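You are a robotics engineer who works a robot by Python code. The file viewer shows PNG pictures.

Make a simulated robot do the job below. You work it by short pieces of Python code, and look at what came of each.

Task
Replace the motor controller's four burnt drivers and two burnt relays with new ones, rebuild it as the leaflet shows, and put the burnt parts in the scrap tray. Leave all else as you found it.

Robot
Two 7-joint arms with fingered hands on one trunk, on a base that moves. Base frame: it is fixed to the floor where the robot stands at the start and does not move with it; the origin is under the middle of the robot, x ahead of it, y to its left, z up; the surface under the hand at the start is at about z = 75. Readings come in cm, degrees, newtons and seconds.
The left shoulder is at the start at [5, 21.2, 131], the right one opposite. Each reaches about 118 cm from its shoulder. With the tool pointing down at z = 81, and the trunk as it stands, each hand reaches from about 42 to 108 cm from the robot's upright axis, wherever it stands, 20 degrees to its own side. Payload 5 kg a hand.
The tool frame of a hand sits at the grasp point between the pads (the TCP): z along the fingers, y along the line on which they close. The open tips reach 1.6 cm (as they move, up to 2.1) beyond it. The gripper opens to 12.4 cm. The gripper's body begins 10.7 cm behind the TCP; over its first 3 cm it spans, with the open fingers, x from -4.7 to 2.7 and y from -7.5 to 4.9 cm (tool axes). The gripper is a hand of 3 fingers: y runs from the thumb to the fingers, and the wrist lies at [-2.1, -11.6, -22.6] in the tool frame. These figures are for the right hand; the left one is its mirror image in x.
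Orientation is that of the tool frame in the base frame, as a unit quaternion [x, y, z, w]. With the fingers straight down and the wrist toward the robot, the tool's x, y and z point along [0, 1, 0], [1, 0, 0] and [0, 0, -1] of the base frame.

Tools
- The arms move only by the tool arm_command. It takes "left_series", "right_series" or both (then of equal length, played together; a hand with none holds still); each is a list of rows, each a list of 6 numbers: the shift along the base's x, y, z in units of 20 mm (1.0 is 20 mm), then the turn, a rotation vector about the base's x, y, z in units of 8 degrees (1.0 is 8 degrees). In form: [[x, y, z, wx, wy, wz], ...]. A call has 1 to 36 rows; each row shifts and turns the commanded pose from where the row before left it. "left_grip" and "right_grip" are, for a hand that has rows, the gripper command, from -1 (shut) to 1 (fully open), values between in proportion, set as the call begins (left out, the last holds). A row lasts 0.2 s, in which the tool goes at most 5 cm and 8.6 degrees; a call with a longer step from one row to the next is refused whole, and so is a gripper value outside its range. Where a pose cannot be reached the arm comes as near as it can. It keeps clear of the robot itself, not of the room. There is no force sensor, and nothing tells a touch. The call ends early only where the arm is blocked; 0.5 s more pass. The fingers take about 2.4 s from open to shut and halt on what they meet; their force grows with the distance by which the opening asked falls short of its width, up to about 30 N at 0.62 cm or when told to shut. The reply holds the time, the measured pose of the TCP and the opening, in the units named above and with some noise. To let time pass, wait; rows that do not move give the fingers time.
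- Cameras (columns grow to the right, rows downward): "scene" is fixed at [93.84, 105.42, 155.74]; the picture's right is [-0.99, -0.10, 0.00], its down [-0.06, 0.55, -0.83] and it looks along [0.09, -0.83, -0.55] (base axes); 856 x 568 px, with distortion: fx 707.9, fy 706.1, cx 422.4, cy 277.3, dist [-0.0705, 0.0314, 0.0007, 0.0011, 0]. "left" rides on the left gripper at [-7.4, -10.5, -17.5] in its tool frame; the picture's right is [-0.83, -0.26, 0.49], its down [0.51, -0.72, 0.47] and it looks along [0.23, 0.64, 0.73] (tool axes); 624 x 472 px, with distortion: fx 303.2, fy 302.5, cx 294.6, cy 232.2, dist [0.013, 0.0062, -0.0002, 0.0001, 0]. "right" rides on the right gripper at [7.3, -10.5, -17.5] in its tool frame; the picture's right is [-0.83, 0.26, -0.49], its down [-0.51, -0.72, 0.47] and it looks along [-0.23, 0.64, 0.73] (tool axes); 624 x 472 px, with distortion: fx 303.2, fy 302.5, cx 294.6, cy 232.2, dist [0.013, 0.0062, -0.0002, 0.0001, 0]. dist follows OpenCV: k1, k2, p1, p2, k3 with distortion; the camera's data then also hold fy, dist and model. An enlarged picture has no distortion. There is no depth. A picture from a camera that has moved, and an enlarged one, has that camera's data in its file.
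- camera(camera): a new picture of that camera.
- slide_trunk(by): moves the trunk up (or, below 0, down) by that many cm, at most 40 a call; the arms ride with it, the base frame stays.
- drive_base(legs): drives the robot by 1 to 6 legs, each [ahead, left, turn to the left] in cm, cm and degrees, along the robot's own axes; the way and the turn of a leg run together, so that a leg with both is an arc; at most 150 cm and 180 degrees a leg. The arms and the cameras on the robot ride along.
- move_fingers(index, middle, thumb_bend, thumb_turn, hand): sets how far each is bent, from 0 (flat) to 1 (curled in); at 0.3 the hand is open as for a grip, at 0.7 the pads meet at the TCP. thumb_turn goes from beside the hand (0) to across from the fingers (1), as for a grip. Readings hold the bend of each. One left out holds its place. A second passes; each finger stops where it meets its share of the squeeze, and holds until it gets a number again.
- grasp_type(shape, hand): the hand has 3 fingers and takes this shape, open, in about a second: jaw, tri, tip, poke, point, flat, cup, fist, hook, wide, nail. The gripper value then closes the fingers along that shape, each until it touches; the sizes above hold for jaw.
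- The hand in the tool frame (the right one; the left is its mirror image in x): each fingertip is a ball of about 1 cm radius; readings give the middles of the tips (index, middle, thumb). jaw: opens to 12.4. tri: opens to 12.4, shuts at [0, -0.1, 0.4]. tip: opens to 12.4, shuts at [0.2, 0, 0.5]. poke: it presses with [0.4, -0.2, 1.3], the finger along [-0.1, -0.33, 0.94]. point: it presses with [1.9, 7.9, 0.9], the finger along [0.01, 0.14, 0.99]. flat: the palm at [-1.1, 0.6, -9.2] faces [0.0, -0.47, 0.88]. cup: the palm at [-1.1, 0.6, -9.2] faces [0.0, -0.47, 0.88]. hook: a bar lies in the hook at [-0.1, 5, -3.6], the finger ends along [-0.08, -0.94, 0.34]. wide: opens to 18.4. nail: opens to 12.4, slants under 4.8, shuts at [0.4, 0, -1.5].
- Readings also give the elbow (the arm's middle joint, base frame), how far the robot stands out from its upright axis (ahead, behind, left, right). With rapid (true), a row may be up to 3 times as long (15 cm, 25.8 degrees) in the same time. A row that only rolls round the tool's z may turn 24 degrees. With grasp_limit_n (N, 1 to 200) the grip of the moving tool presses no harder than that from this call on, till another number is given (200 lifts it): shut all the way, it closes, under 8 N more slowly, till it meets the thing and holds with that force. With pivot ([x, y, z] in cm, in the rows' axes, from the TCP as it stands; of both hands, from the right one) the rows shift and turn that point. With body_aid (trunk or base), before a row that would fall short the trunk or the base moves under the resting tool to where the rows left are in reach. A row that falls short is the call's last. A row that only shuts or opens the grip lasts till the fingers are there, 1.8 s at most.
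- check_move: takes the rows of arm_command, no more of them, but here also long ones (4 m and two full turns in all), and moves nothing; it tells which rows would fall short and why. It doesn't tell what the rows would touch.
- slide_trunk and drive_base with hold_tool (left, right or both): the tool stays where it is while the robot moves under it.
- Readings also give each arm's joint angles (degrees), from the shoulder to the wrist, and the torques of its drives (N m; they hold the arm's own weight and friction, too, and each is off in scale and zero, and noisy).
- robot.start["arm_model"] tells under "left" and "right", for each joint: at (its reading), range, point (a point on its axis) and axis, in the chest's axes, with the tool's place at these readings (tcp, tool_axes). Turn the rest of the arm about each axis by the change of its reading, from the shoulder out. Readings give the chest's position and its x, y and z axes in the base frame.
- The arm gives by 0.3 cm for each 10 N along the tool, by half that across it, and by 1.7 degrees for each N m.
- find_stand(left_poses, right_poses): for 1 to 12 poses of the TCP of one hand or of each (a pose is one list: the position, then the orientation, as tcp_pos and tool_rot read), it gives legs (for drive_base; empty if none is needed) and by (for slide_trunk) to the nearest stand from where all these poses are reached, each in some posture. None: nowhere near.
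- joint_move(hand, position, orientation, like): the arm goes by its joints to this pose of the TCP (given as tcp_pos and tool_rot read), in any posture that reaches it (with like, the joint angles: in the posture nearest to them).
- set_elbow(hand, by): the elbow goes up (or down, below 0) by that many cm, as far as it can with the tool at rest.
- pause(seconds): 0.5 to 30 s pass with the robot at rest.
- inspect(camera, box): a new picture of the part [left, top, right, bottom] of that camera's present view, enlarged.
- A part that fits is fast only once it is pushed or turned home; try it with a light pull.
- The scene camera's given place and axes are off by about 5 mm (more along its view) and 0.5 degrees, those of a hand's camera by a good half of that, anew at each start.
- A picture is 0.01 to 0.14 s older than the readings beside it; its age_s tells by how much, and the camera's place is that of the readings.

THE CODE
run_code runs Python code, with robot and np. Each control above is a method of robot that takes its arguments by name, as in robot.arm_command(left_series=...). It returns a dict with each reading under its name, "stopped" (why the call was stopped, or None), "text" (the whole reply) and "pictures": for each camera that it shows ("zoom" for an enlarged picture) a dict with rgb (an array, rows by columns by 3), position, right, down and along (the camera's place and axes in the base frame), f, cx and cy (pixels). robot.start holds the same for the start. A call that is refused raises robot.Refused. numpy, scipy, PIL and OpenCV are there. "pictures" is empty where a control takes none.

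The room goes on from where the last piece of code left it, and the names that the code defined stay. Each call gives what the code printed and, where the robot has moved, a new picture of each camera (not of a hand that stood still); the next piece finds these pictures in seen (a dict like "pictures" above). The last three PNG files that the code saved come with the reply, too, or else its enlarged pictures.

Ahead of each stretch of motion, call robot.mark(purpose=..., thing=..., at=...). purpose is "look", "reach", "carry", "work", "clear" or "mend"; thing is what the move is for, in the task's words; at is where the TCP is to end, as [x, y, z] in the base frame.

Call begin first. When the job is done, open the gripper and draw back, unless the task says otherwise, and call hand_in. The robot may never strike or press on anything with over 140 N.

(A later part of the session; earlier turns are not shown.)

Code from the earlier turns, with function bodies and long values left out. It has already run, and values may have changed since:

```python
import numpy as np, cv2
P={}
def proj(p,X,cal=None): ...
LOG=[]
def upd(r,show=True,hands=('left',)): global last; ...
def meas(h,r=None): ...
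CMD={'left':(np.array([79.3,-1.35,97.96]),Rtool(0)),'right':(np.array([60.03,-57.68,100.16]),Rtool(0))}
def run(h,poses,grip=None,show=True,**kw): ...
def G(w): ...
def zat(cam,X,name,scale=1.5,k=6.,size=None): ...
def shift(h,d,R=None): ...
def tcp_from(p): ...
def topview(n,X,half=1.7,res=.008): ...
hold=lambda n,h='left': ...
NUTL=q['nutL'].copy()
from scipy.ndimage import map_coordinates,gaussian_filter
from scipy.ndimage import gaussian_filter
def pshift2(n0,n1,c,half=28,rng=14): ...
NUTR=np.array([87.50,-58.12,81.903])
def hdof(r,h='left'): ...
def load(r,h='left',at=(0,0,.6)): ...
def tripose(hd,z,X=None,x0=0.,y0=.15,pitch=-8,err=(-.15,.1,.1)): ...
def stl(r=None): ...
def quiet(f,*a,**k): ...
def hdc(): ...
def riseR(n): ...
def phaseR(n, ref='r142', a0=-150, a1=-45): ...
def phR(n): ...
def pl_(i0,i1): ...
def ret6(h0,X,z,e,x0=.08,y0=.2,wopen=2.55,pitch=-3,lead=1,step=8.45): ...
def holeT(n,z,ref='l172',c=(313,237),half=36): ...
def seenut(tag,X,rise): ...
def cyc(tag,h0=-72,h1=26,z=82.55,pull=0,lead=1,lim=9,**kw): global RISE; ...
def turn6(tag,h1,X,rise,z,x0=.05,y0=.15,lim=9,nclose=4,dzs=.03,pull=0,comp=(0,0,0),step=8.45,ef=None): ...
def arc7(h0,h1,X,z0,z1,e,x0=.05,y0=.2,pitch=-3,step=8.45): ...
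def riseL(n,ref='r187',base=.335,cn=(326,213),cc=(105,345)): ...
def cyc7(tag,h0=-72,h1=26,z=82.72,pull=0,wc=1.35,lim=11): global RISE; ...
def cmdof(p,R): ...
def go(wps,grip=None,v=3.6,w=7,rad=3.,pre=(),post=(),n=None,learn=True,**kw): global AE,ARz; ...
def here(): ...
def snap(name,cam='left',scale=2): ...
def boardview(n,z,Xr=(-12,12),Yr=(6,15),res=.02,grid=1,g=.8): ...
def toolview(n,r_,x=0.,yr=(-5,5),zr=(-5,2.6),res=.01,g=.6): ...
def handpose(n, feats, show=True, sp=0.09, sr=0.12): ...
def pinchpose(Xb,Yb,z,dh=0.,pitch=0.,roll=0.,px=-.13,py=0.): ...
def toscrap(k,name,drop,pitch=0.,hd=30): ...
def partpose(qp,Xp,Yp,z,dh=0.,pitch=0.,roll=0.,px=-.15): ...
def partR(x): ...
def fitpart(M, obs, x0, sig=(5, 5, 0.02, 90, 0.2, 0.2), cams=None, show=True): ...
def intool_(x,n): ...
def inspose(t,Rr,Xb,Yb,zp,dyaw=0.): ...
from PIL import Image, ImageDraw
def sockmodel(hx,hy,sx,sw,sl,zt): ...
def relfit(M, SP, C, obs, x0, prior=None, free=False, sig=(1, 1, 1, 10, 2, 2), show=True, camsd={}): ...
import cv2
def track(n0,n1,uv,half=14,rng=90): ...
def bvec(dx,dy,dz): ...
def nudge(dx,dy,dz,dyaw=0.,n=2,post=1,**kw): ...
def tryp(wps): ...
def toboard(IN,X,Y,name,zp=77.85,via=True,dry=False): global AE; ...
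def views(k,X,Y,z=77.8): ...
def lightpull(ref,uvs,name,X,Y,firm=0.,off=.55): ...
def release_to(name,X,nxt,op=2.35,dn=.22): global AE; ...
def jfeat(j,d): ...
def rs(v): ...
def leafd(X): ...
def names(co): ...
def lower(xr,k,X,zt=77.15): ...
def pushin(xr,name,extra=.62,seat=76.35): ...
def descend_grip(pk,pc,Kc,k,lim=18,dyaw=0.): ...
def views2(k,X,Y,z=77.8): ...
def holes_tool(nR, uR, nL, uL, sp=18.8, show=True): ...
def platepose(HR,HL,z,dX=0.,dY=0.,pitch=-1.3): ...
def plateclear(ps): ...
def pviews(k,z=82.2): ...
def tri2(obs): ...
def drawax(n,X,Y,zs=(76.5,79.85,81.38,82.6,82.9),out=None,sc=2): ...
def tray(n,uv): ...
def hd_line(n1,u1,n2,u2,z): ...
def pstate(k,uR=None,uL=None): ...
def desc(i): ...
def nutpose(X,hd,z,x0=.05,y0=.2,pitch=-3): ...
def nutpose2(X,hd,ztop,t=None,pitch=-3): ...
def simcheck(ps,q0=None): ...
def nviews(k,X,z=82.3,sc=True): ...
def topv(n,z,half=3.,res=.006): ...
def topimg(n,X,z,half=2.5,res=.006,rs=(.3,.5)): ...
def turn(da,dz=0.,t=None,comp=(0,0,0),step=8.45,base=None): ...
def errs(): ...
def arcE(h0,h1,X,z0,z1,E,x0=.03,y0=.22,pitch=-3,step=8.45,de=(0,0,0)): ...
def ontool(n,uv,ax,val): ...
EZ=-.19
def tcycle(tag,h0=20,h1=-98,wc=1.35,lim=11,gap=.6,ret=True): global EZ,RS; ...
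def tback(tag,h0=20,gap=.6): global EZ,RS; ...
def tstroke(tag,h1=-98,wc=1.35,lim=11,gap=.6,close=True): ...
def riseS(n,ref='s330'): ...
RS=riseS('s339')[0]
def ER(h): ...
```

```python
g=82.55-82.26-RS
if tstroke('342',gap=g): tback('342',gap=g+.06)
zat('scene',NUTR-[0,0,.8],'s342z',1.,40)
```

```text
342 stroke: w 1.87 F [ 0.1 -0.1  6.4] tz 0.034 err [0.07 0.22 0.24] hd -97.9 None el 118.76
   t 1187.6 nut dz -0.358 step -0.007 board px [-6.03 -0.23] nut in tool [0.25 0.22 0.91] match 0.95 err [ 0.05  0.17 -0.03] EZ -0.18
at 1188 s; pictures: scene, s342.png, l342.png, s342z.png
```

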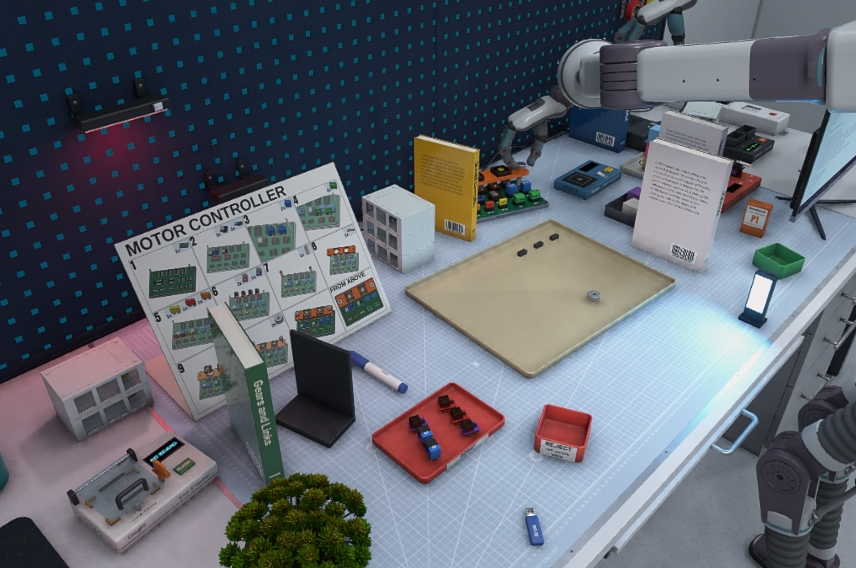

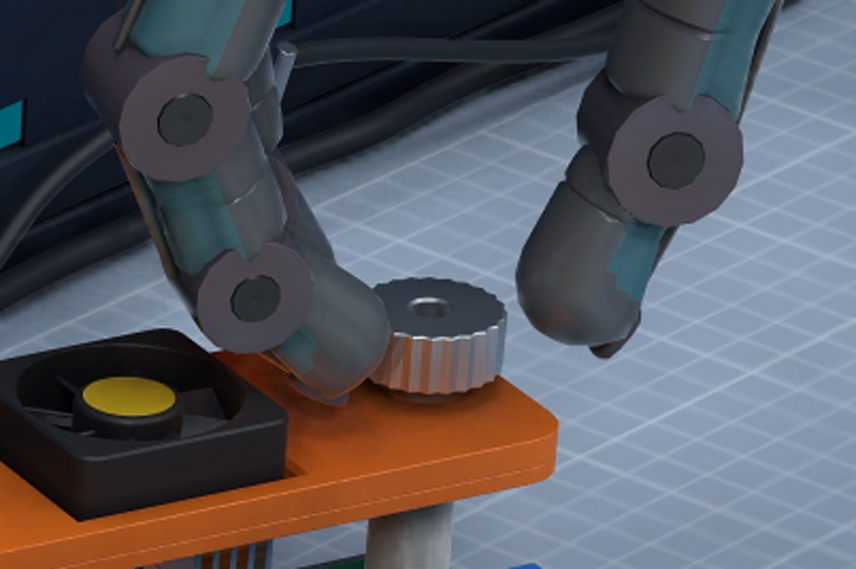

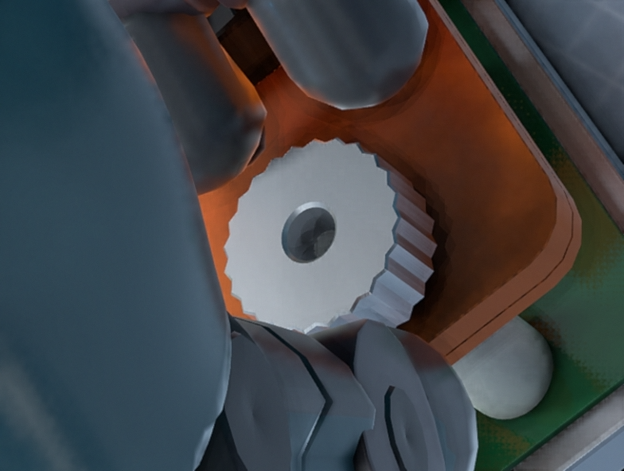

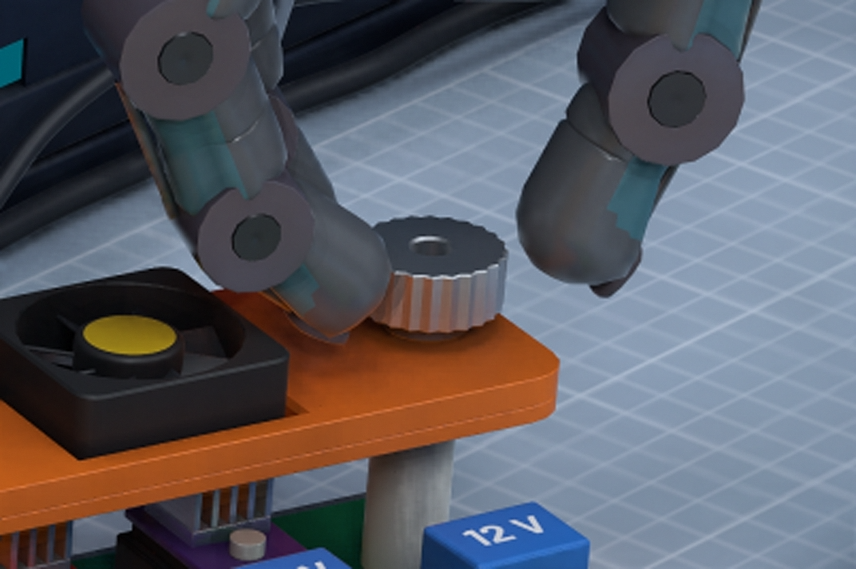

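```python
for i,r in enumerate(LOG[:440]):
    p=np.array(r['left_tcp_pos'])
    if np.linalg.norm(p[:2]-NUTL[:2])<2.5 and p[2]<83.2:
        f,tz=load(r); P_,R_=meas('left',r)
        print(i,r['t'],np.round(p,2),'hd %.1f'%hdof(r),'pit %.1f'%np.degrees(np.arcsin(-R_[2,1])),'w',r['left_grip_width'],r['left_shape'],'F',np.round(f,1),'tz %.2f'%tz,np.round(r['left_fingertips'],1).tolist()) if i<392 else None
print(last['text'][:1500])
```

```text
231 315.6 [103.67 -47.95  82.75] hd -38.0 pit 0.1 w 3.47 nail F [ 0.3 -0.1  1.1] tz -0.10 [[-0.5, 2.6, -1.4], [1.2, -0.5, -5.6], [-0.2, -2.9, -1.6]]
232 316.8 [103.79 -47.77  80.32] hd -38.0 pit 0.2 w 3.47 nail F [-0.  -0.  -0.1] tz 0.04 [[-0.5, 2.6, -1.4], [1.2, -0.5, -5.6], [-0.2, -2.9, -1.6]]
233 319.8 [103.78 -47.74  80.36] hd -38.0 pit 0.1 w 1.76 nail F [-0.3 -0.6  0.6] tz -0.07 [[-0.4, 1.8, -1.4], [1.2, -0.3, -7.1], [-0.3, -2.3, -1.8]]
234 320.5 [103.74 -47.76  80.58] hd -38.0 pit 0.2 w 1.62 nail F [ 0.3 -0.  -6.6] tz 0.08 [[-0.4, 1.8, -1.4], [1.2, -0.3, -7.1], [-0.2, -2.2, -1.6]]
235 321.2 [103.86 -47.71  81.33] hd -38.0 pit -0.2 w 1.54 nail F [-2.1 -1.9 -0.4] tz -0.04 [[-0.5, 1.5, -1.5], [1.2, -0.3, -7.1], [-0.4, -2.2, -1.7]]
236 323.3 [103.78 -47.71  80.22] hd -38.0 pit 0.1 w 3.36 nail F [-0.4 -2.2  1.8] tz -0.05 [[-0.4, 2.6, -1.5], [1.2, -0.4, -5.7], [-0.3, -2.6, -1.6]]
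237 324.8 [103.83 -47.77  80.26] hd -37.9 pit -0.1 w 2.16 nail F [-0.6 -2.   3.1] tz 0.00 [[-0.7, 1.7, -1.4], [1.1, -0.4, -5.8], [-0.3, -2.4, -1.6]]
238 326.1 [103.91 -47.68  80.24] hd -37.9 pit 0.1 w 1.75 nail F [-1.5 -1.5  3.4] tz -0.08 [[-0.6, 1.6, -1.5], [1.2, -0.3, -7.0], [-0.3, -2.3, -1.7]]
239 327.2 [104.   -47.58  80.29] hd -37.8 pit -0.2 w 1.49 nail F [-4.1 -1.1  2. ] tz -0.15 [[-1.4, 1.4, -1.5], [1.2, -0.3, -7.0], [-0.1, -2.2, -1.6]]
240 329.3 [103.82 -47.73  80.37] hd -38.0 pit -0.2 w 3.18 nail F [-0.5 -0.8  8.1] tz -0.07 [[-0.4, 2.7, -1.4], [1.4, -0.4, -5.6], [-0.3, -2.7, -1.6]]
241 331.0 [104.08 -47.7   80.36] hd -38.0 pit -0.3 w 2.45 nail F [-0.6 -4.9  7.5] tz -0.14 [[-0.5, 2.0, -1.4], [1.3, -0.5, -5.8], [-0.2, -2.6, -1.6]]
242 333.6 [103.88 -47.66  80.24] hd -38.3 pit -0.1 w 1.77 nail F [-1.5 -0.9  5.8] tz -0.03 [[-0.6, 1.6, -1.6], [1.3, -0.3, -7.1], [-0.3, -2.2, -1.7]]
243 334.6 [104.07 -47.44  80.34] hd -37.9 pit 0.2 w 1.51 nail F [-2.  -4.7 -7.5] tz -0.06 [[-0.7, 1.6, -1.5], [1.3, -0.3, -7.1], [-0.2, -2.2, -1.7]]
244 335.1 [104.07 -47.44  80.39] hd -37.9 pit 0.4 w 1.51 nail F [ -2.2  -5.5 -10.6] tz -0.04 [[-0.8, 1.6, -1.4], [1.3, -0.3, -7.1], [-0.2, -2.2, -1.7]]
245 335.6 [104.09 -47.56  80.56] hd -37.9 pit 0.4 w 1.49 nail F [ -2.2  -6.4 -11.7] tz -0.13 [[-0.8, 1.6, -1.4], [1.3, -0.3, -7.1], [-0.2, -2.2, -1.7]]
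246 336.3 [104.12 -47.42  80.65] hd -38.0 pit 0.3 w 1.16 nail F [ -1.3  -3.3 -12.3] tz -0.04 [[-0.4, 1.5, -1.4], [1.3, -0.3, -7.1], [-0.4, -2.1, -1.6]]
247 337.6 [103.84 -47.73  80.73] hd -38.2 pit 0.2 w 4.04 nail F [ 0.2 -0.5 -0.6] tz 0.02 [[-0.4, 2.9, -1.5], [1.3, -0.5, -6.1], [-0.3, -3.2, -1.6]]
367 574.4 [103.33 -47.86  82.5 ] hd -71.8 pit -4.2 w 3.19 tri F [ 0.2  0.4 -1. ] tz -0.01 [[-1.1, 2.5, 0.5], [1.2, 2.5, 0.5], [0.0, -2.8, 0.4]]
368 577.5 [103.36 -47.89  82.55] hd -71.7 pit -4.3 w 1.85 tri F [-2.3 -0.8  2.2] tz -0.00 [[-1.2, 1.7, 0.4], [1.2, 1.4, 0.4], [-0.1, -2.0, 0.3]]
369 580.6 [103.29 -48.19  82.46] hd 30.9 pit -3.7 w 1.66 tri F [ 3.8 -0.8  0.5] tz 0.13 [[-1.3, 1.5, 0.5], [1.4, 1.6, 0.5], [-0.2, -2.0, 0.3]]
370 584.7 [103.25 -47.78  82.57] hd -72.0 pit -3.9 w 2.38 tri F [0.7 0.5 1.8] tz 0.09 [[-1.2, 1.9, 0.4], [1.3, 2.1, 0.5], [-0.2, -2.1, 0.2]]
371 588.7 [103.21 -48.2   82.56] hd 28.7 pit -3.7 w 1.66 tri F [2.7 0.  2.2] tz 0.10 [[-1.2, 1.6, 0.4], [1.3, 1.7, 0.5], [-0.5, -1.7, 0.3]]
372 592.6 [103.19 -47.68  82.56] hd -71.8 pit -4.2 w 2.51 tri F [0.3 1.4 1.1] tz 0.05 [[-1.2, 2.3, 0.5], [1.2, 2.3, 0.5], [0.0, -2.3, 0.3]]
373 601.3 [103.21 -48.08  82.68] hd 29.3 pit -3.7 w 1.73 tri F [-0.8 -0.4  1. ] tz 0.04 [[-1.3, 1.5, 0.5], [1.2, 1.6, 0.5], [0.4, -1.9, 0.4]]
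374 605.2 [103.26 -47.76  82.55] hd -71.9 pit -4.1 w 2.62 tri F [0.2 0.5 0.9] tz -0.06 [[-1.2, 2.2, 0.4], [1.1, 2.2, 0.5], [-0.1, -2.4, 0.3]]
375 613.9 [103.12 -48.24  82.61] hd 29.3 pit -3.7 w 1.66 tri F [ 5.6  0.6 -0. ] tz 0.06 [[-1.2, 1.5, 0.5], [1.2, 1.8, 0.5], [-0.4, -1.8, 0.4]]
376 617.8 [103.28 -47.8   82.53] hd -72.0 pit -4.4 w 2.55 tri F [0.1 0.8 0.7] tz 0.03 [[-1.1, 2.2, 0.4], [1.3, 2.2, 0.6], [-0.1, -2.3, 0.3]]
377 622.3 [103.11 -48.23  83.01] hd 29.3 pit -4.0 w 1.63 tri F [2.2 0.5 5.5] tz 0.05 [[-1.2, 1.4, 0.4], [1.3, 1.6, 0.4], [-0.4, -1.7, 0.4]]
378 626.0 [103.18 -47.76  82.54] hd -71.9 pit -3.0 w 2.46 tri F [ 0.5  0.4 -0.5] tz 0.10 [[-1.3, 2.2, 0.5], [1.3, 2.1, 0.4], [-0.1, -2.3, 0.4]]
379 627.8 [103.21 -47.78  82.56] hd -71.8 pit -2.9 w 1.41 tri F [-0.5  1.1  0.3] tz -0.01 [[-1.2, 1.7, 0.5], [1.2, 1.7, 0.5], [-0.0, -1.8, 0.4]]
380 628.6 [103.15 -47.79  82.55] hd -64.2 pit -3.0 w 1.38 tri F [0.3 1.3 3.3] tz 0.16 [[-1.4, 1.8, 0.5], [1.2, 1.8, 0.4], [0.2, -1.9, 0.4]]
381 629.3 [103.15 -47.66  82.48] hd -56.8 pit -2.8 w 1.39 tri F [-0. -0.  2.] tz 0.05 [[-1.4, 1.8, 0.5], [1.2, 1.8, 0.4], [0.4, -1.8, 0.3]]
382 630.0 [103.04 -47.8   82.59] hd -49.6 pit -2.8 w 1.42 tri F [0.7 1.2 1. ] tz 0.09 [[-1.4, 1.8, 0.5], [1.3, 1.7, 0.5], [-0.0, -1.8, 0.3]]
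383 630.9 [103.05 -47.85  82.56] hd -49.6 pit -2.8 w 1.41 tri F [1.5 4.7 4.7] tz 0.05 [[-1.3, 1.6, 0.4], [1.3, 1.7, 0.5], [-0.2, -1.7, 0.4]]
384 631.6 [102.97 -47.91  82.45] hd -42.1 pit -2.9 w 1.4 tri F [1.9 2.2 4.4] tz 0.19 [[-1.3, 1.5, 0.4], [1.3, 1.7, 0.5], [-0.0, -1.7, 0.3]]
385 632.3 [103.02 -47.88  82.64] hd -34.6 pit -3.0 w 1.38 tri F [0.7 5.1 4.8] tz 0.14 [[-1.2, 1.6, 0.4], [1.4, 1.7, 0.5], [0.1, -1.8, 0.3]]
386 633.3 [103.09 -47.95  82.36] hd -34.9 pit -2.1 w 2.23 tri F [-0.   0.6  0.6] tz 0.04 [[-1.5, 2.2, 0.5], [1.4, 2.2, 0.5], [0.1, -2.3, 0.3]]
387 634.8 [103.1  -47.73  82.44] hd -34.7 pit -2.0 w 1.57 tri F [-0.8  2.2  1.4] tz -0.06 [[-1.2, 1.7, 0.4], [1.2, 1.5, 0.4], [-0.0, -1.6, 0.3]]
388 635.5 [103.1  -47.92  82.49] hd -27.6 pit -1.8 w 1.49 tri F [0.  5.1 0.2] tz 0.10 [[-1.3, 1.6, 0.3], [1.3, 1.5, 0.4], [0.3, -1.7, 0.2]]
389 636.0 [102.95 -47.92  82.45] hd -20.2 pit -2.2 w 1.47 tri F [1.6 3.5 1.8] tz 0.17 [[-1.3, 1.6, 0.3], [1.3, 1.6, 0.4], [0.4, -1.8, 0.3]]
390 637.8 [103.   -47.88  82.46] hd 2.5 pit -1.8 w 1.47 tri F [-2.5  4.3  1.8] tz 0.20 [[-1.3, 1.6, 0.4], [1.2, 1.4, 0.4], [0.1, -1.8, 0.3]]
391 639.4 [102.95 -47.91  82.47] hd 25.0 pit -2.1 w 1.47 tri F [-4.5  3.6  1.2] tz -0.04 [[-1.2, 1.7, 0.4], [1.2, 1.4, 0.4], [0.0, -1.8, 0.4]]
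t: 1187.6
left_tcp_pos: [87.41, -58.38, 82.87]
left_tool_rot: [0.571, 0.821, 0.021, 0.014]
left_grip_width: 2.78
left_shape: tri
left_bend: [0.61, 0.61, 0.61, 1.0]
left_fingertips: [[-1.24, 2.25, 0.45], [1.19, 2.36, 0.45], [-0.02, -2.5, 0.28]]
left_joint angles: [94.3, 1.2, -97.8, 47.5, 46.6, -89.6, 115.5]
left_joint torques: [54.33, -1.04, 13.2, 1.11, -1.54, -1.4, 0.0]
left_elbow: [70.99, -18.93, 117.68]
right_tcp_pos: [58.97, -64.57, 106.96]
right_tool_rot: [0.718, 0.697, -0.001, -0.001]
right_grip_width: 12.36
right_shape: jaw
right_bend: [0.3, 0.3, 0.3, 0.97]
right_fingertips: [[0.93, 7.11, 0.36], [-1.53, 7.14, 0.54], [-0.08, -7.23, 0.22]]
right_joint angles: [-43.4, 123.5, 53.1, 106.3, 96.3, -35.9, 6.4]
right_joint torques: [41.62, 10.74, 23.24, -4.81, 0.03, 0.38, -0.48]
right_elbow: [4.58, -64.54, 142.18]
left joints allow a turn about the tool's z of: [100.0, -20.0]
trunk travel left (down, up): [-49.8, 6.6]
robot x, y, heading: [20.2, 0.93, -41.4]
stands out: [94.8, 26.0, 28.2, 68.9]
chest position: [22.62, -0.88, 131.63]
chest axes: [[0.7056, -0.6212, -0.3409], [0.6607, 0.7506, -0.0003], [0.2561, -0.2251, 0.9401]]
at 1188 s; pictures: none, as the robot has not moved
```

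```python
def phaseS(n,c=None):
    # knurl phase from the scene camera (front face), deg CCW mod 15
    d=np.array(P[n]['position'])-NUTR; az=np.degrees(np.arctan2(d[1],d[0]))
    e=pshift2('s330',n,(440,287),14,36); off=np.array([430,287])+e-proj(P[n],NUTR)[0]
    an=np.radians(az+np.arange(*(c or (-10,60)),.5)); g=cv2.cvtColor(P[n]['rgb'],cv2.COLOR_RGB2GRAY).astype(float); out=[]
    for dz in (-.2,-.35,-.5,-.65,-.8):
        uv=proj(P[n],NUTR+np.c_[np.cos(an)*1.15,np.sin(an)*1.15,np.full(len(an),dz)])+off; out.append(map_coordinates(g,[uv[:,1],uv[:,0]],order=1))
    s=np.mean(out,0); s=s-gaussian_filter(s,14); wv=np.hanning(len(s)); cc=np.sum(s*wv*np.exp(1j*24*an))
    return round(float(np.degrees(np.angle(cc))/24%15),1),round(float(abs(cc)/wv.sum()),1)
def phaseL(n,X,ref='l330',c=(309,240),res=.005,show=False):
    h_,sc_=holeT(n,X[2],ref=ref,c=c); g=cv2.cvtColor(topview(n,h_,1.5,res),cv2.COLOR_RGB2GRAY).astype(float); cc=g.shape[0]/2
    an=np.radians(np.arange(0,360,.5)); s=np.mean([map_coordinates(g,[cc-r_/res*np.sin(an),cc+r_/res*np.cos(an)],order=1) for r_ in (1.11,1.13,1.15,1.17)],0)
    inn=map_coordinates(g,[cc-1.0/res*np.sin(an),cc+1.0/res*np.cos(an)],order=1); sg=np.sign(gaussian_filter(inn-s,15,mode='wrap'))
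    s=(s-gaussian_filter(s,14,mode='wrap'))*sg; z=s*np.exp(1j*24*an); z_=np.sum(z)
    return round(float(np.degrees(np.angle(z_))/24%15),1),round(float(abs(z_)/len(an)),1)
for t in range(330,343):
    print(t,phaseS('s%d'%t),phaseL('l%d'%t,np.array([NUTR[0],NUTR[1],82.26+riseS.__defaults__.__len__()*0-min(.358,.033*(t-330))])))
```

```text
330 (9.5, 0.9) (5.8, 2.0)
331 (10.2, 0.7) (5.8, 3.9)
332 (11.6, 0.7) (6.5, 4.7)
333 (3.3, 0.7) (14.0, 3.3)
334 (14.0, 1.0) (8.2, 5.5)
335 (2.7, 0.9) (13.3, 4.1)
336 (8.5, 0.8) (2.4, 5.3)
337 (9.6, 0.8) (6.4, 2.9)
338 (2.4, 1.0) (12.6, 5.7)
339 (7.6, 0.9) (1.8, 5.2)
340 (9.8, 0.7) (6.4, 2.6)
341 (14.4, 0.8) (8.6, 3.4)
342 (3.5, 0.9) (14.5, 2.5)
at 1188 s; pictures: none, as the robot has not moved
```

```python
robot.mark(purpose='work',thing='right thumb nut',at=list(np.round(nutpose(NUTR,-15,82.45)[0],1)))
def ER(h): return np.array([0.03,np.interp(h,[-100,-39,20],[.2,.23,.23]),EZ])
EZ=-.14
pz=tripose(20,82.45,NUTR,.02,.17,-2,ER(20))
r=quiet(run,'left',[pz,pz],grip=G(2.4),show=False); stl()
def look(t):
    v=riseS('s'+t)[0]; zat('left',NUTR,'l'+t,1.,6); h_,sc_=holeT('l'+t,81.9,ref='l330',c=(309,240)); p_,R_=tcp_from('l'+t); f,tz=load(last)
    print('  ',t,'dz',v,'phase S',phaseS('s'+t),'L',phaseL('l'+t,NUTR),'nut in tool',np.round(R_.T@(h_-p_),2),'tz %.2f'%tz,'err',errs()); return R_.T@(h_-p_)
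look('343')
```

```text
1188.5 [87.51, -58.21, 82.44] hd 20 w 2.33 I -1.23 1.92 0.57 M 1.22 2.03 0.32 T 0.0 -2.01 0.4 F [ 0.2  2.6 -1.3] el 117.56
   343 dz -0.352 phase S (2.4, 0.9) L (14.0, 4.6) nut in tool [-0.    0.12  0.47] tz -0.06 err [ 0.09  0.13 -0.15]
at 1188 s; pictures: scene, left, s343.png, l343.png
```

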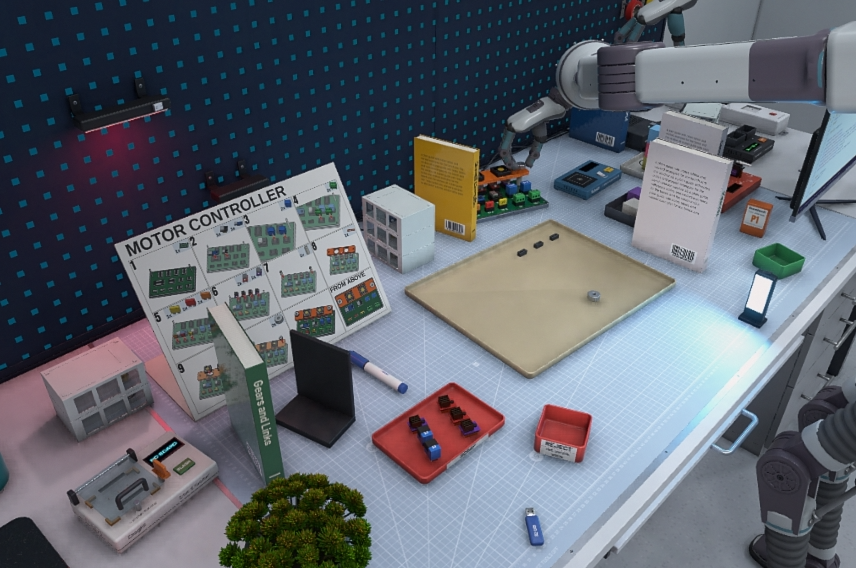

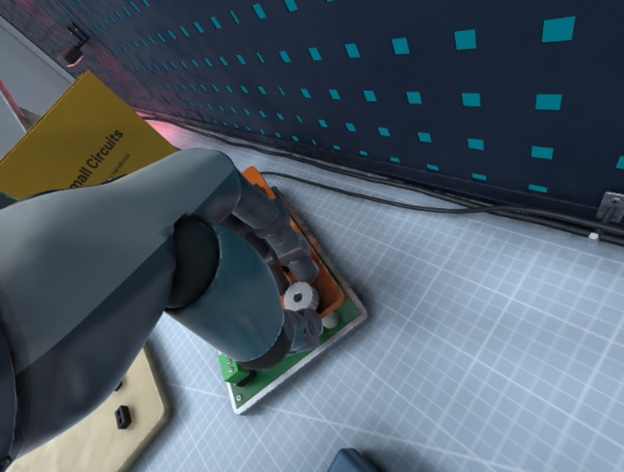

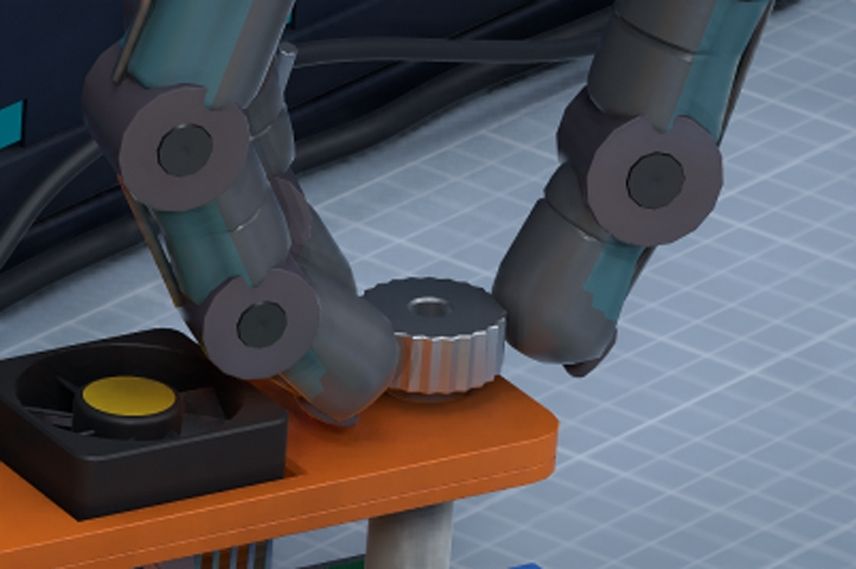

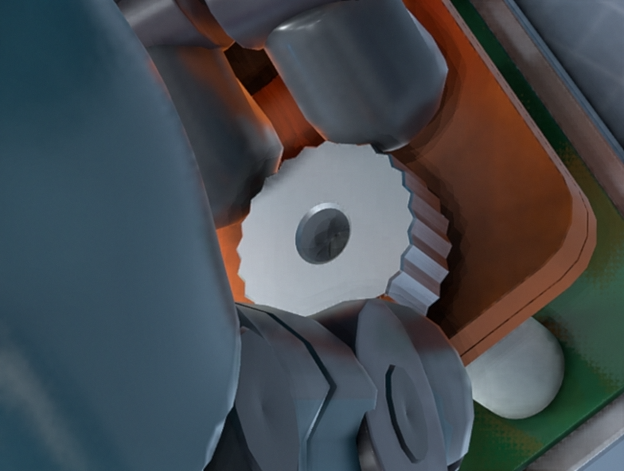

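```python
TT=np.array([0.,.15,.5])
r=quiet(run,'left',hold(2)+turn(-13,0,t=TT),grip=G(1.1),grasp_limit_n=28,show=False); stl(); look('344')
if np.hypot(*load(r)[0][:2])<7:
    r=quiet(run,'left',turn(-13,0,t=TT),show=False); stl(); look('345')
```

```text
1190.6 [87.29, -58.02, 82.54] hd 7 w 1.59 I -1.34 1.73 0.47 M 1.27 1.3 0.43 T -0.21 -1.83 0.3 F [-2.9  3.   0.1] el 117.69
   344 dz -0.353 phase S (2.3, 1.5) L (14.9, 0.3) nut in tool [-0.14  0.21  0.46] tz -0.01 err [-0.13  0.29 -0.05]
1191.4 [87.42, -57.83, 82.39] hd -5 w 1.6 I -1.2 1.77 0.45 M 1.28 1.2 0.31 T -0.21 -1.83 0.3 F [-2.7  4.2 -2. ] el 118.46
   345 dz -0.352 phase S (11.5, 2.4) L (14.8, 1.1) nut in tool [-0.22  0.25  0.53] tz -0.15 err [ 0.01  0.44 -0.2 ]
at 1191 s; pictures: scene, left, l344.png, s345.png, l345.png
```

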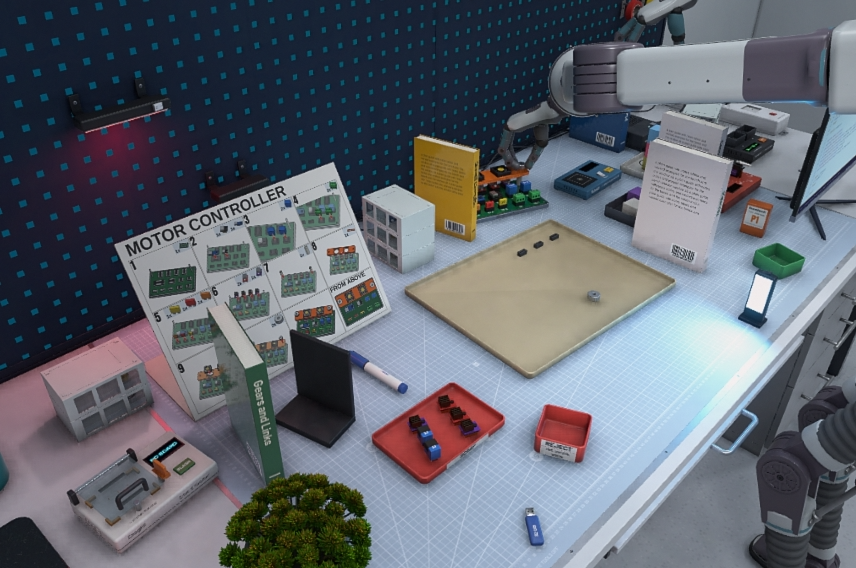

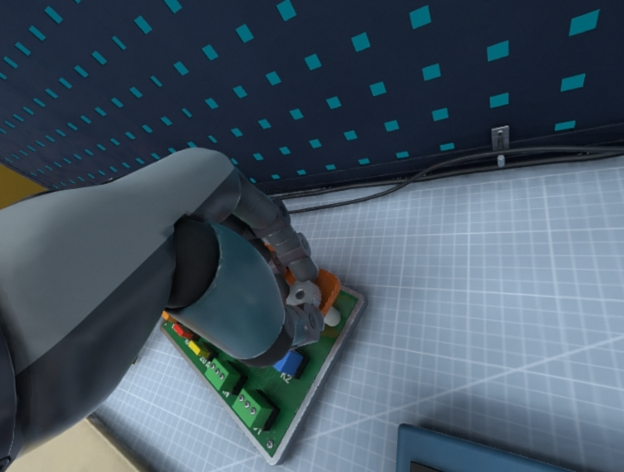

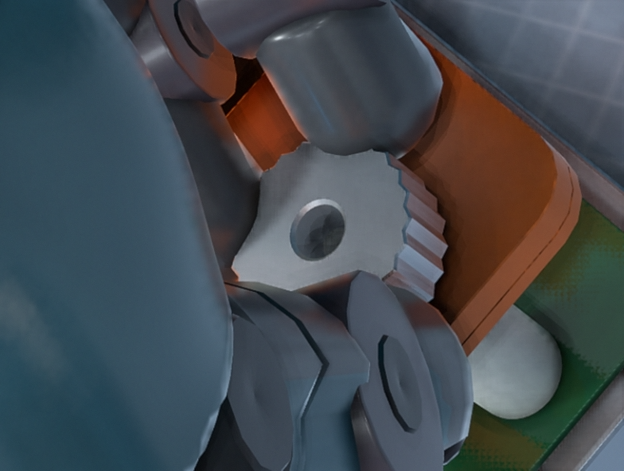

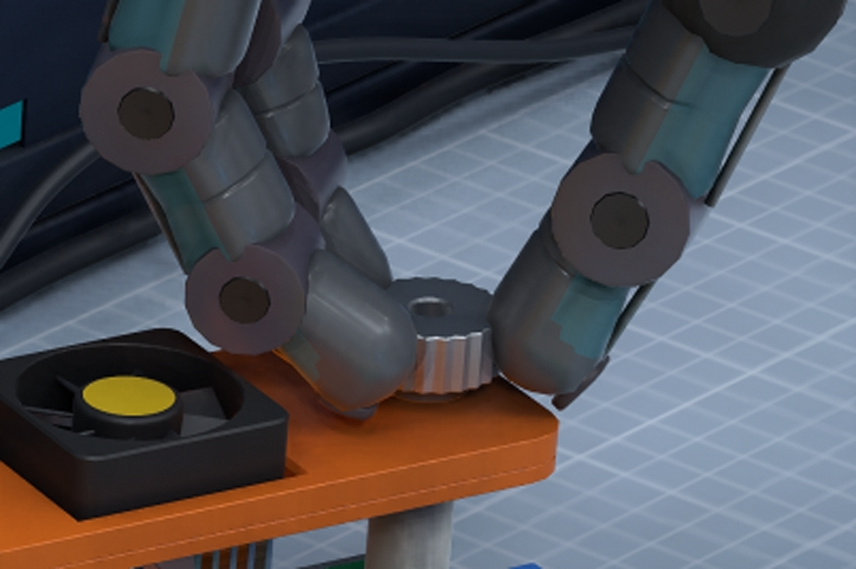

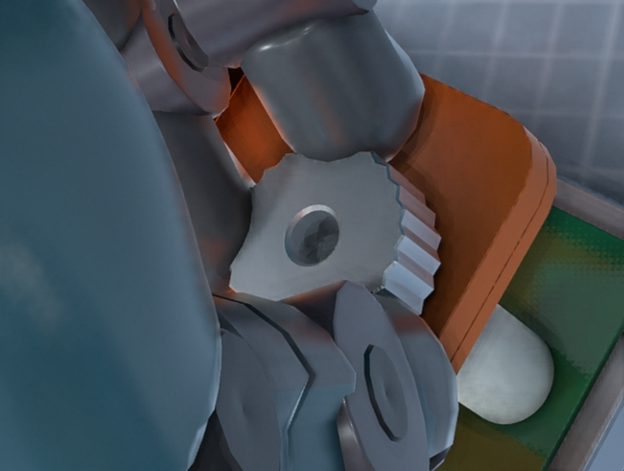

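```python
def strip(ns,box=(370,265,520,415),k=3,name='st.png'):
    w,h=(box[2]-box[0])*k,(box[3]-box[1])*k; cols=min(len(ns),3); S=Image.new('RGB',(w*cols,h*int(np.ceil(len(ns)/cols))))
    for i,n in enumerate(ns): S.paste(Image.fromarray(P[n]['rgb']).crop(box).resize((w,h),Image.LANCZOS),(w*(i%cols),h*(i//cols)))
    S.save(name)
def strip2(ns,box=(380,320,520,400),k=7,name='st.png'):
    w,h=(box[2]-box[0])*k,(box[3]-box[1])*k//2; S=Image.new('RGB',(w,h*len(ns)))
    for i,n in enumerate(ns): S.paste(Image.fromarray(P[n]['rgb']).crop(box).resize((w,h),Image.LANCZOS),(0,h*i))
    S.save(name)
strip2(['s342','s343','s344','s345'])
```

```text
at 1191 s; pictures: st.png
```

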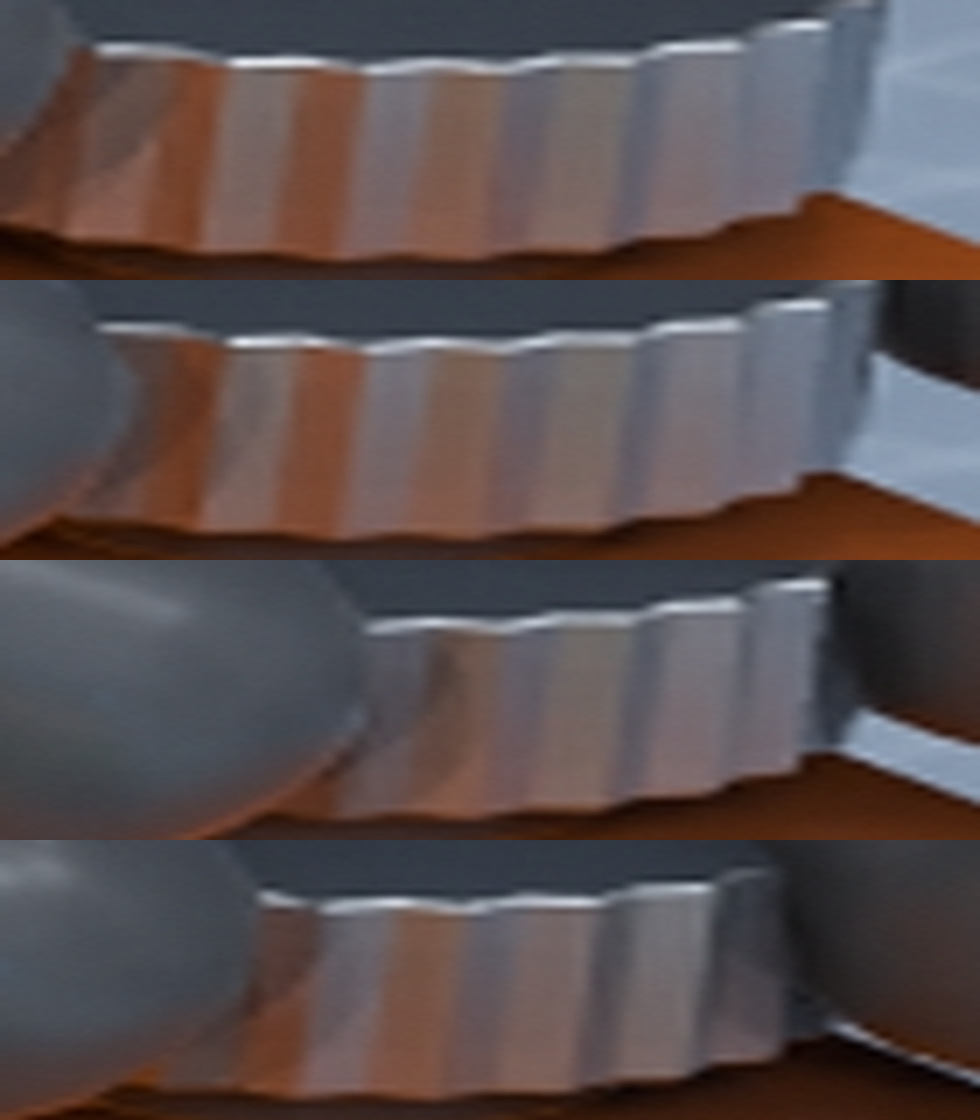

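```python
ns=['s345']
for t in ('346','347'):
    r=quiet(run,'left',turn(-12,0,t=TT,comp=-.006*(CMD['left'][1]@np.append(load(last)[0][:2],0))),show=False); stl(); look(t); ns.append('s'+t)
    if np.hypot(*load(r)[0][:2])>7: break
strip2(ns)
```

```text
1192.2 [87.37, -57.79, 82.43] hd -18 w 1.62 I -1.24 1.86 0.51 M 1.28 1.2 0.31 T -0.31 -1.8 0.29 F [-3.   1.3  0.5] el 119.37
   346 dz -0.353 phase S (1.1, 3.5) L (1.2, 1.2) nut in tool [-0.26  0.27  0.52] tz -0.18 err [-0.03  0.43 -0.16]
1193.1 [87.61, -57.71, 82.43] hd -29 w 1.52 I -1.24 1.86 0.51 M 1.19 1.04 0.36 T 0.4 -1.57 0.24 F [-6.3  1.5  0.2] el 119.4
   347 dz -0.352 phase S (7.7, 0.6) L (14.6, 0.9) nut in tool [ 0.67 -0.53  0.46] tz -0.14 err [ 0.2   0.46 -0.16]
at 1193 s; pictures: scene, left, s347.png, l347.png, st.png
```

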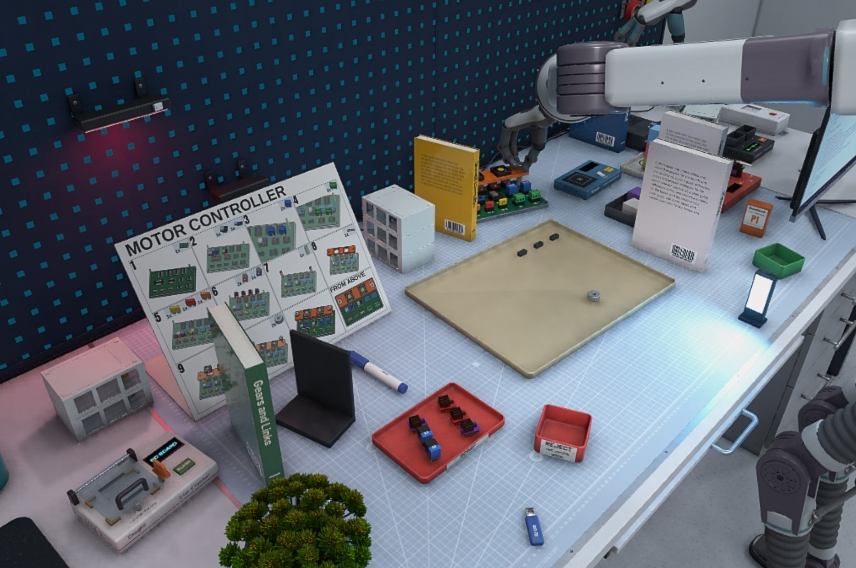

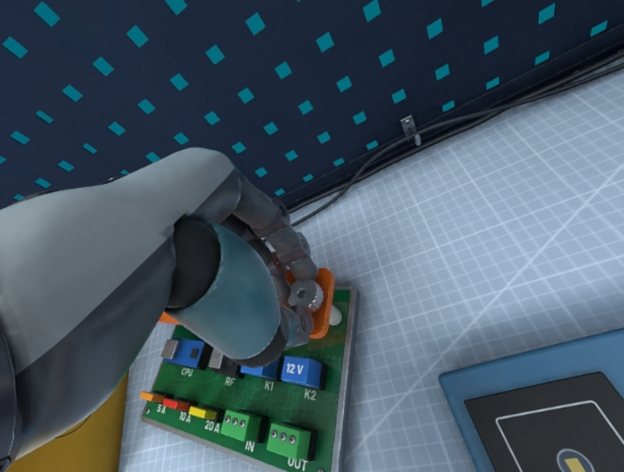

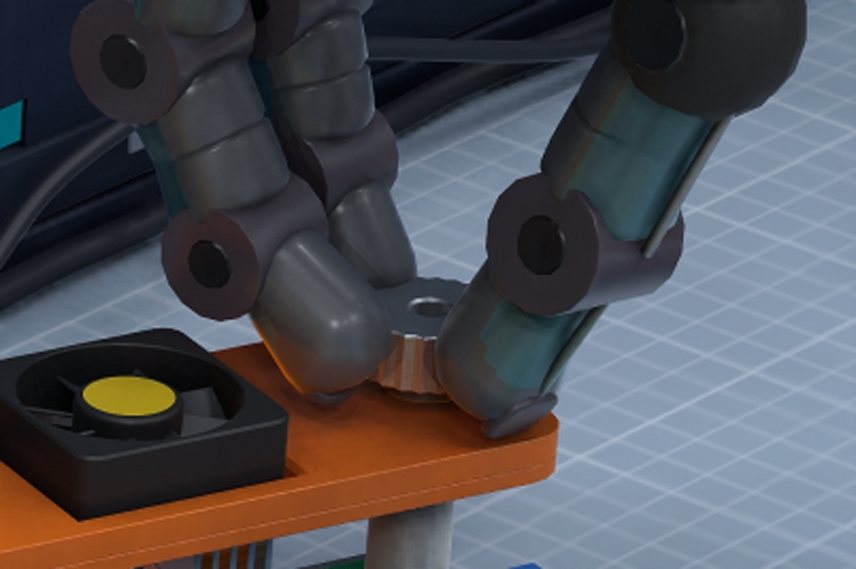

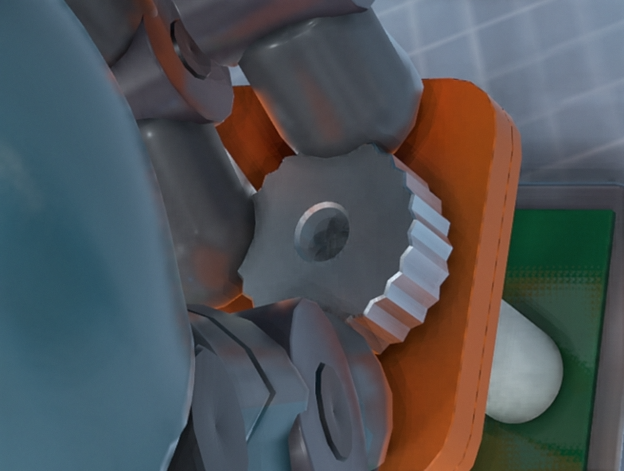

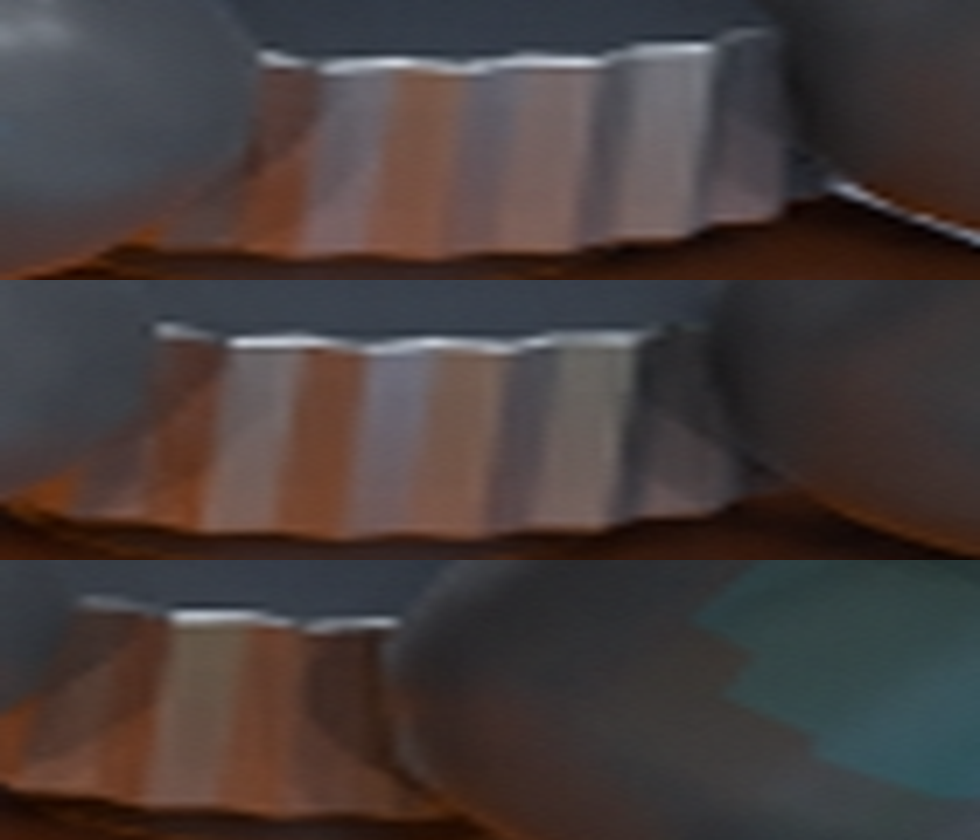

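```python
pz=tripose(-29,82.45,NUTR,.12,.19,-2,np.array([.03,.36,-.16]))
r=quiet(run,'left',hold(1)+[pz,pz],grip=G(2.6),show=False); stl()
def rphase(t):
    zat('right',NUTR-[0,0,.3],'r'+t,1.,20)
look('348'); rphase('348')
print(pshift2('s341r',zat('scene',NUTR,'s348r',1.,12) and 's348r',(480,510),30,12))
```

```text
1195.0 [87.4, -58.24, 82.42] hd -29 w 2.58 I -1.2 2.03 0.53 M 1.34 1.73 0.27 T 0.56 -2.09 0.26 F [-1.  -0.2  0.8] el 119.2
   348 dz -0.353 phase S (9.4, 2.9) L (8.1, 2.7) nut in tool [0.1  0.14 0.43] tz -0.01 err [ 0.05  0.15 -0.19]
[0.04 0.02]
at 1195 s; pictures: scene, left, l348.png, r348.png, s348r.png
```

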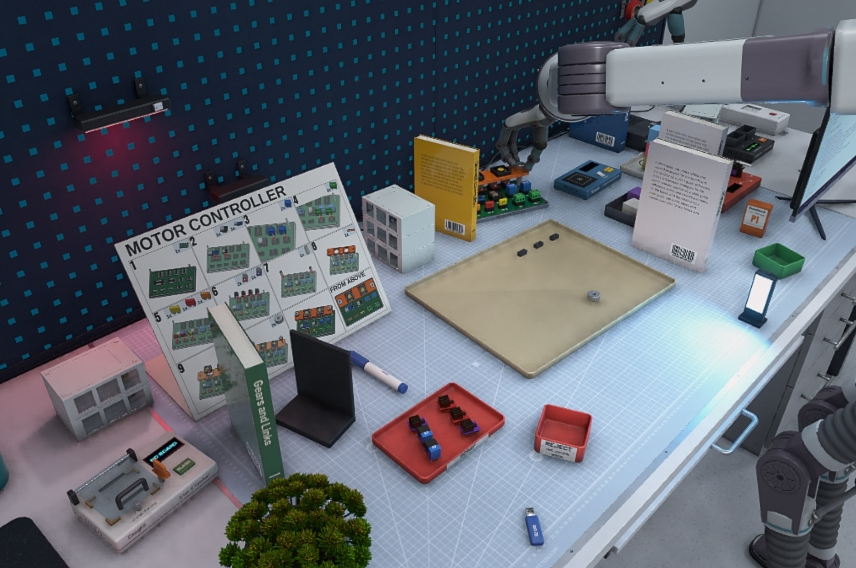

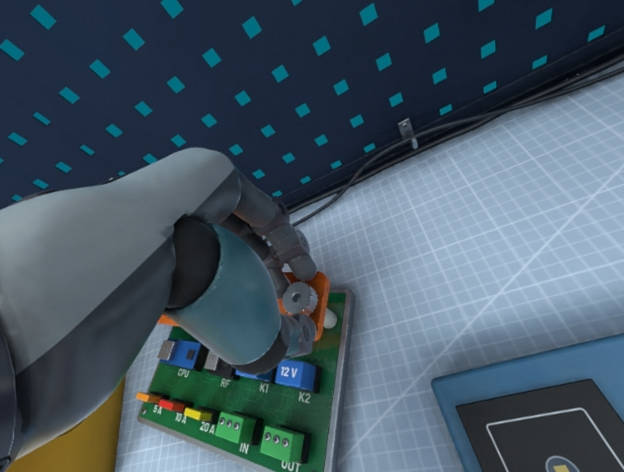

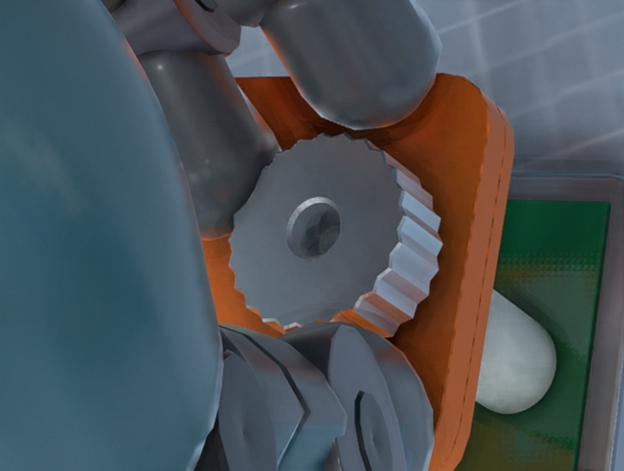

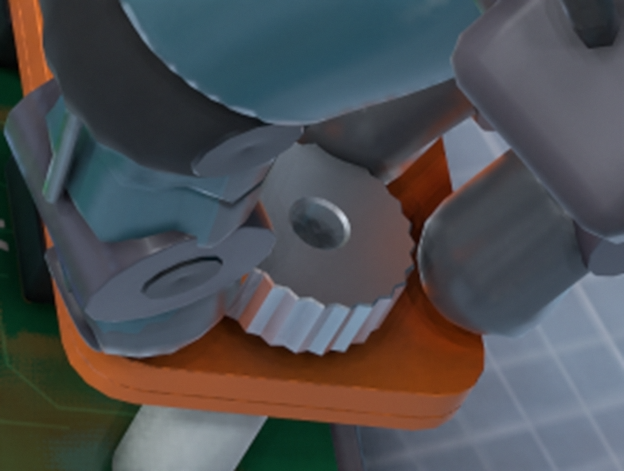

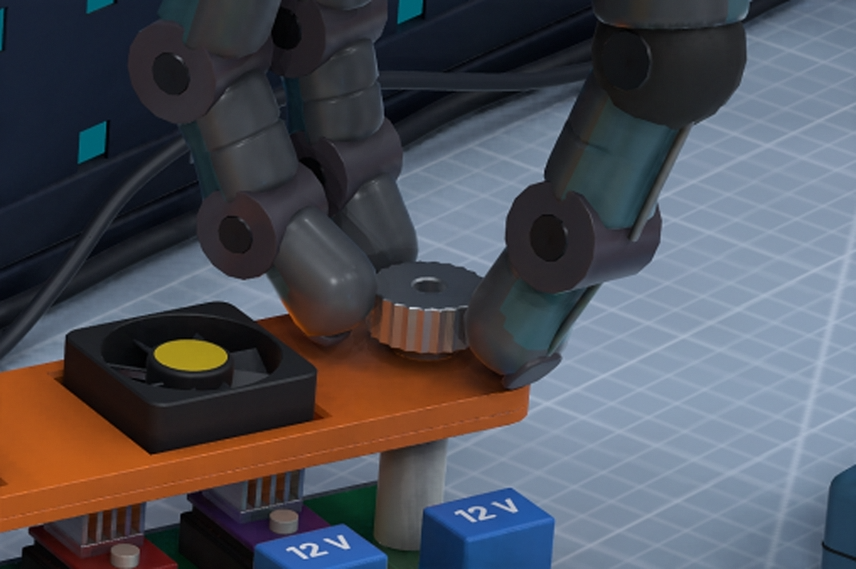

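```python
r=quiet(run,'left',[shift('left',[0,0,.07])]*2,grip=G(3.0),show=False); stl()
if abs(r['left_fingertips'][2][0])<.25:
    r=quiet(run,'left',hold(3)+turn(-16,0,t=np.array([.08,.17,.5])),grip=G(1.1),grasp_limit_n=28,show=False); stl(); look('349'); rphase('349')
    strip2(['r348','r349'],box=(220,240,430,370),k=5)
```

```text
1195.7 [87.29, -58.12, 82.55] hd -29 w 3.06 I -1.26 2.4 0.47 M 1.12 2.51 0.57 T 0.13 -2.52 0.34 F [0.2 0.6 0.4] el 119.41
1197.6 [87.3, -57.98, 82.53] hd -45 w 1.48 I -1.3 1.72 0.46 M 1.48 1.58 0.43 T -0.41 -1.67 0.28 F [-1.2  2.  -0.5] el 120.33
   349 dz -0.353 phase S (8.1, 3.6) L (12.1, 1.2) nut in tool [0.16 1.81 0.59] tz -0.15 err [-0.07  0.36 -0.15]
at 1198 s; pictures: scene, left, l349.png, r349.png, st.png
```

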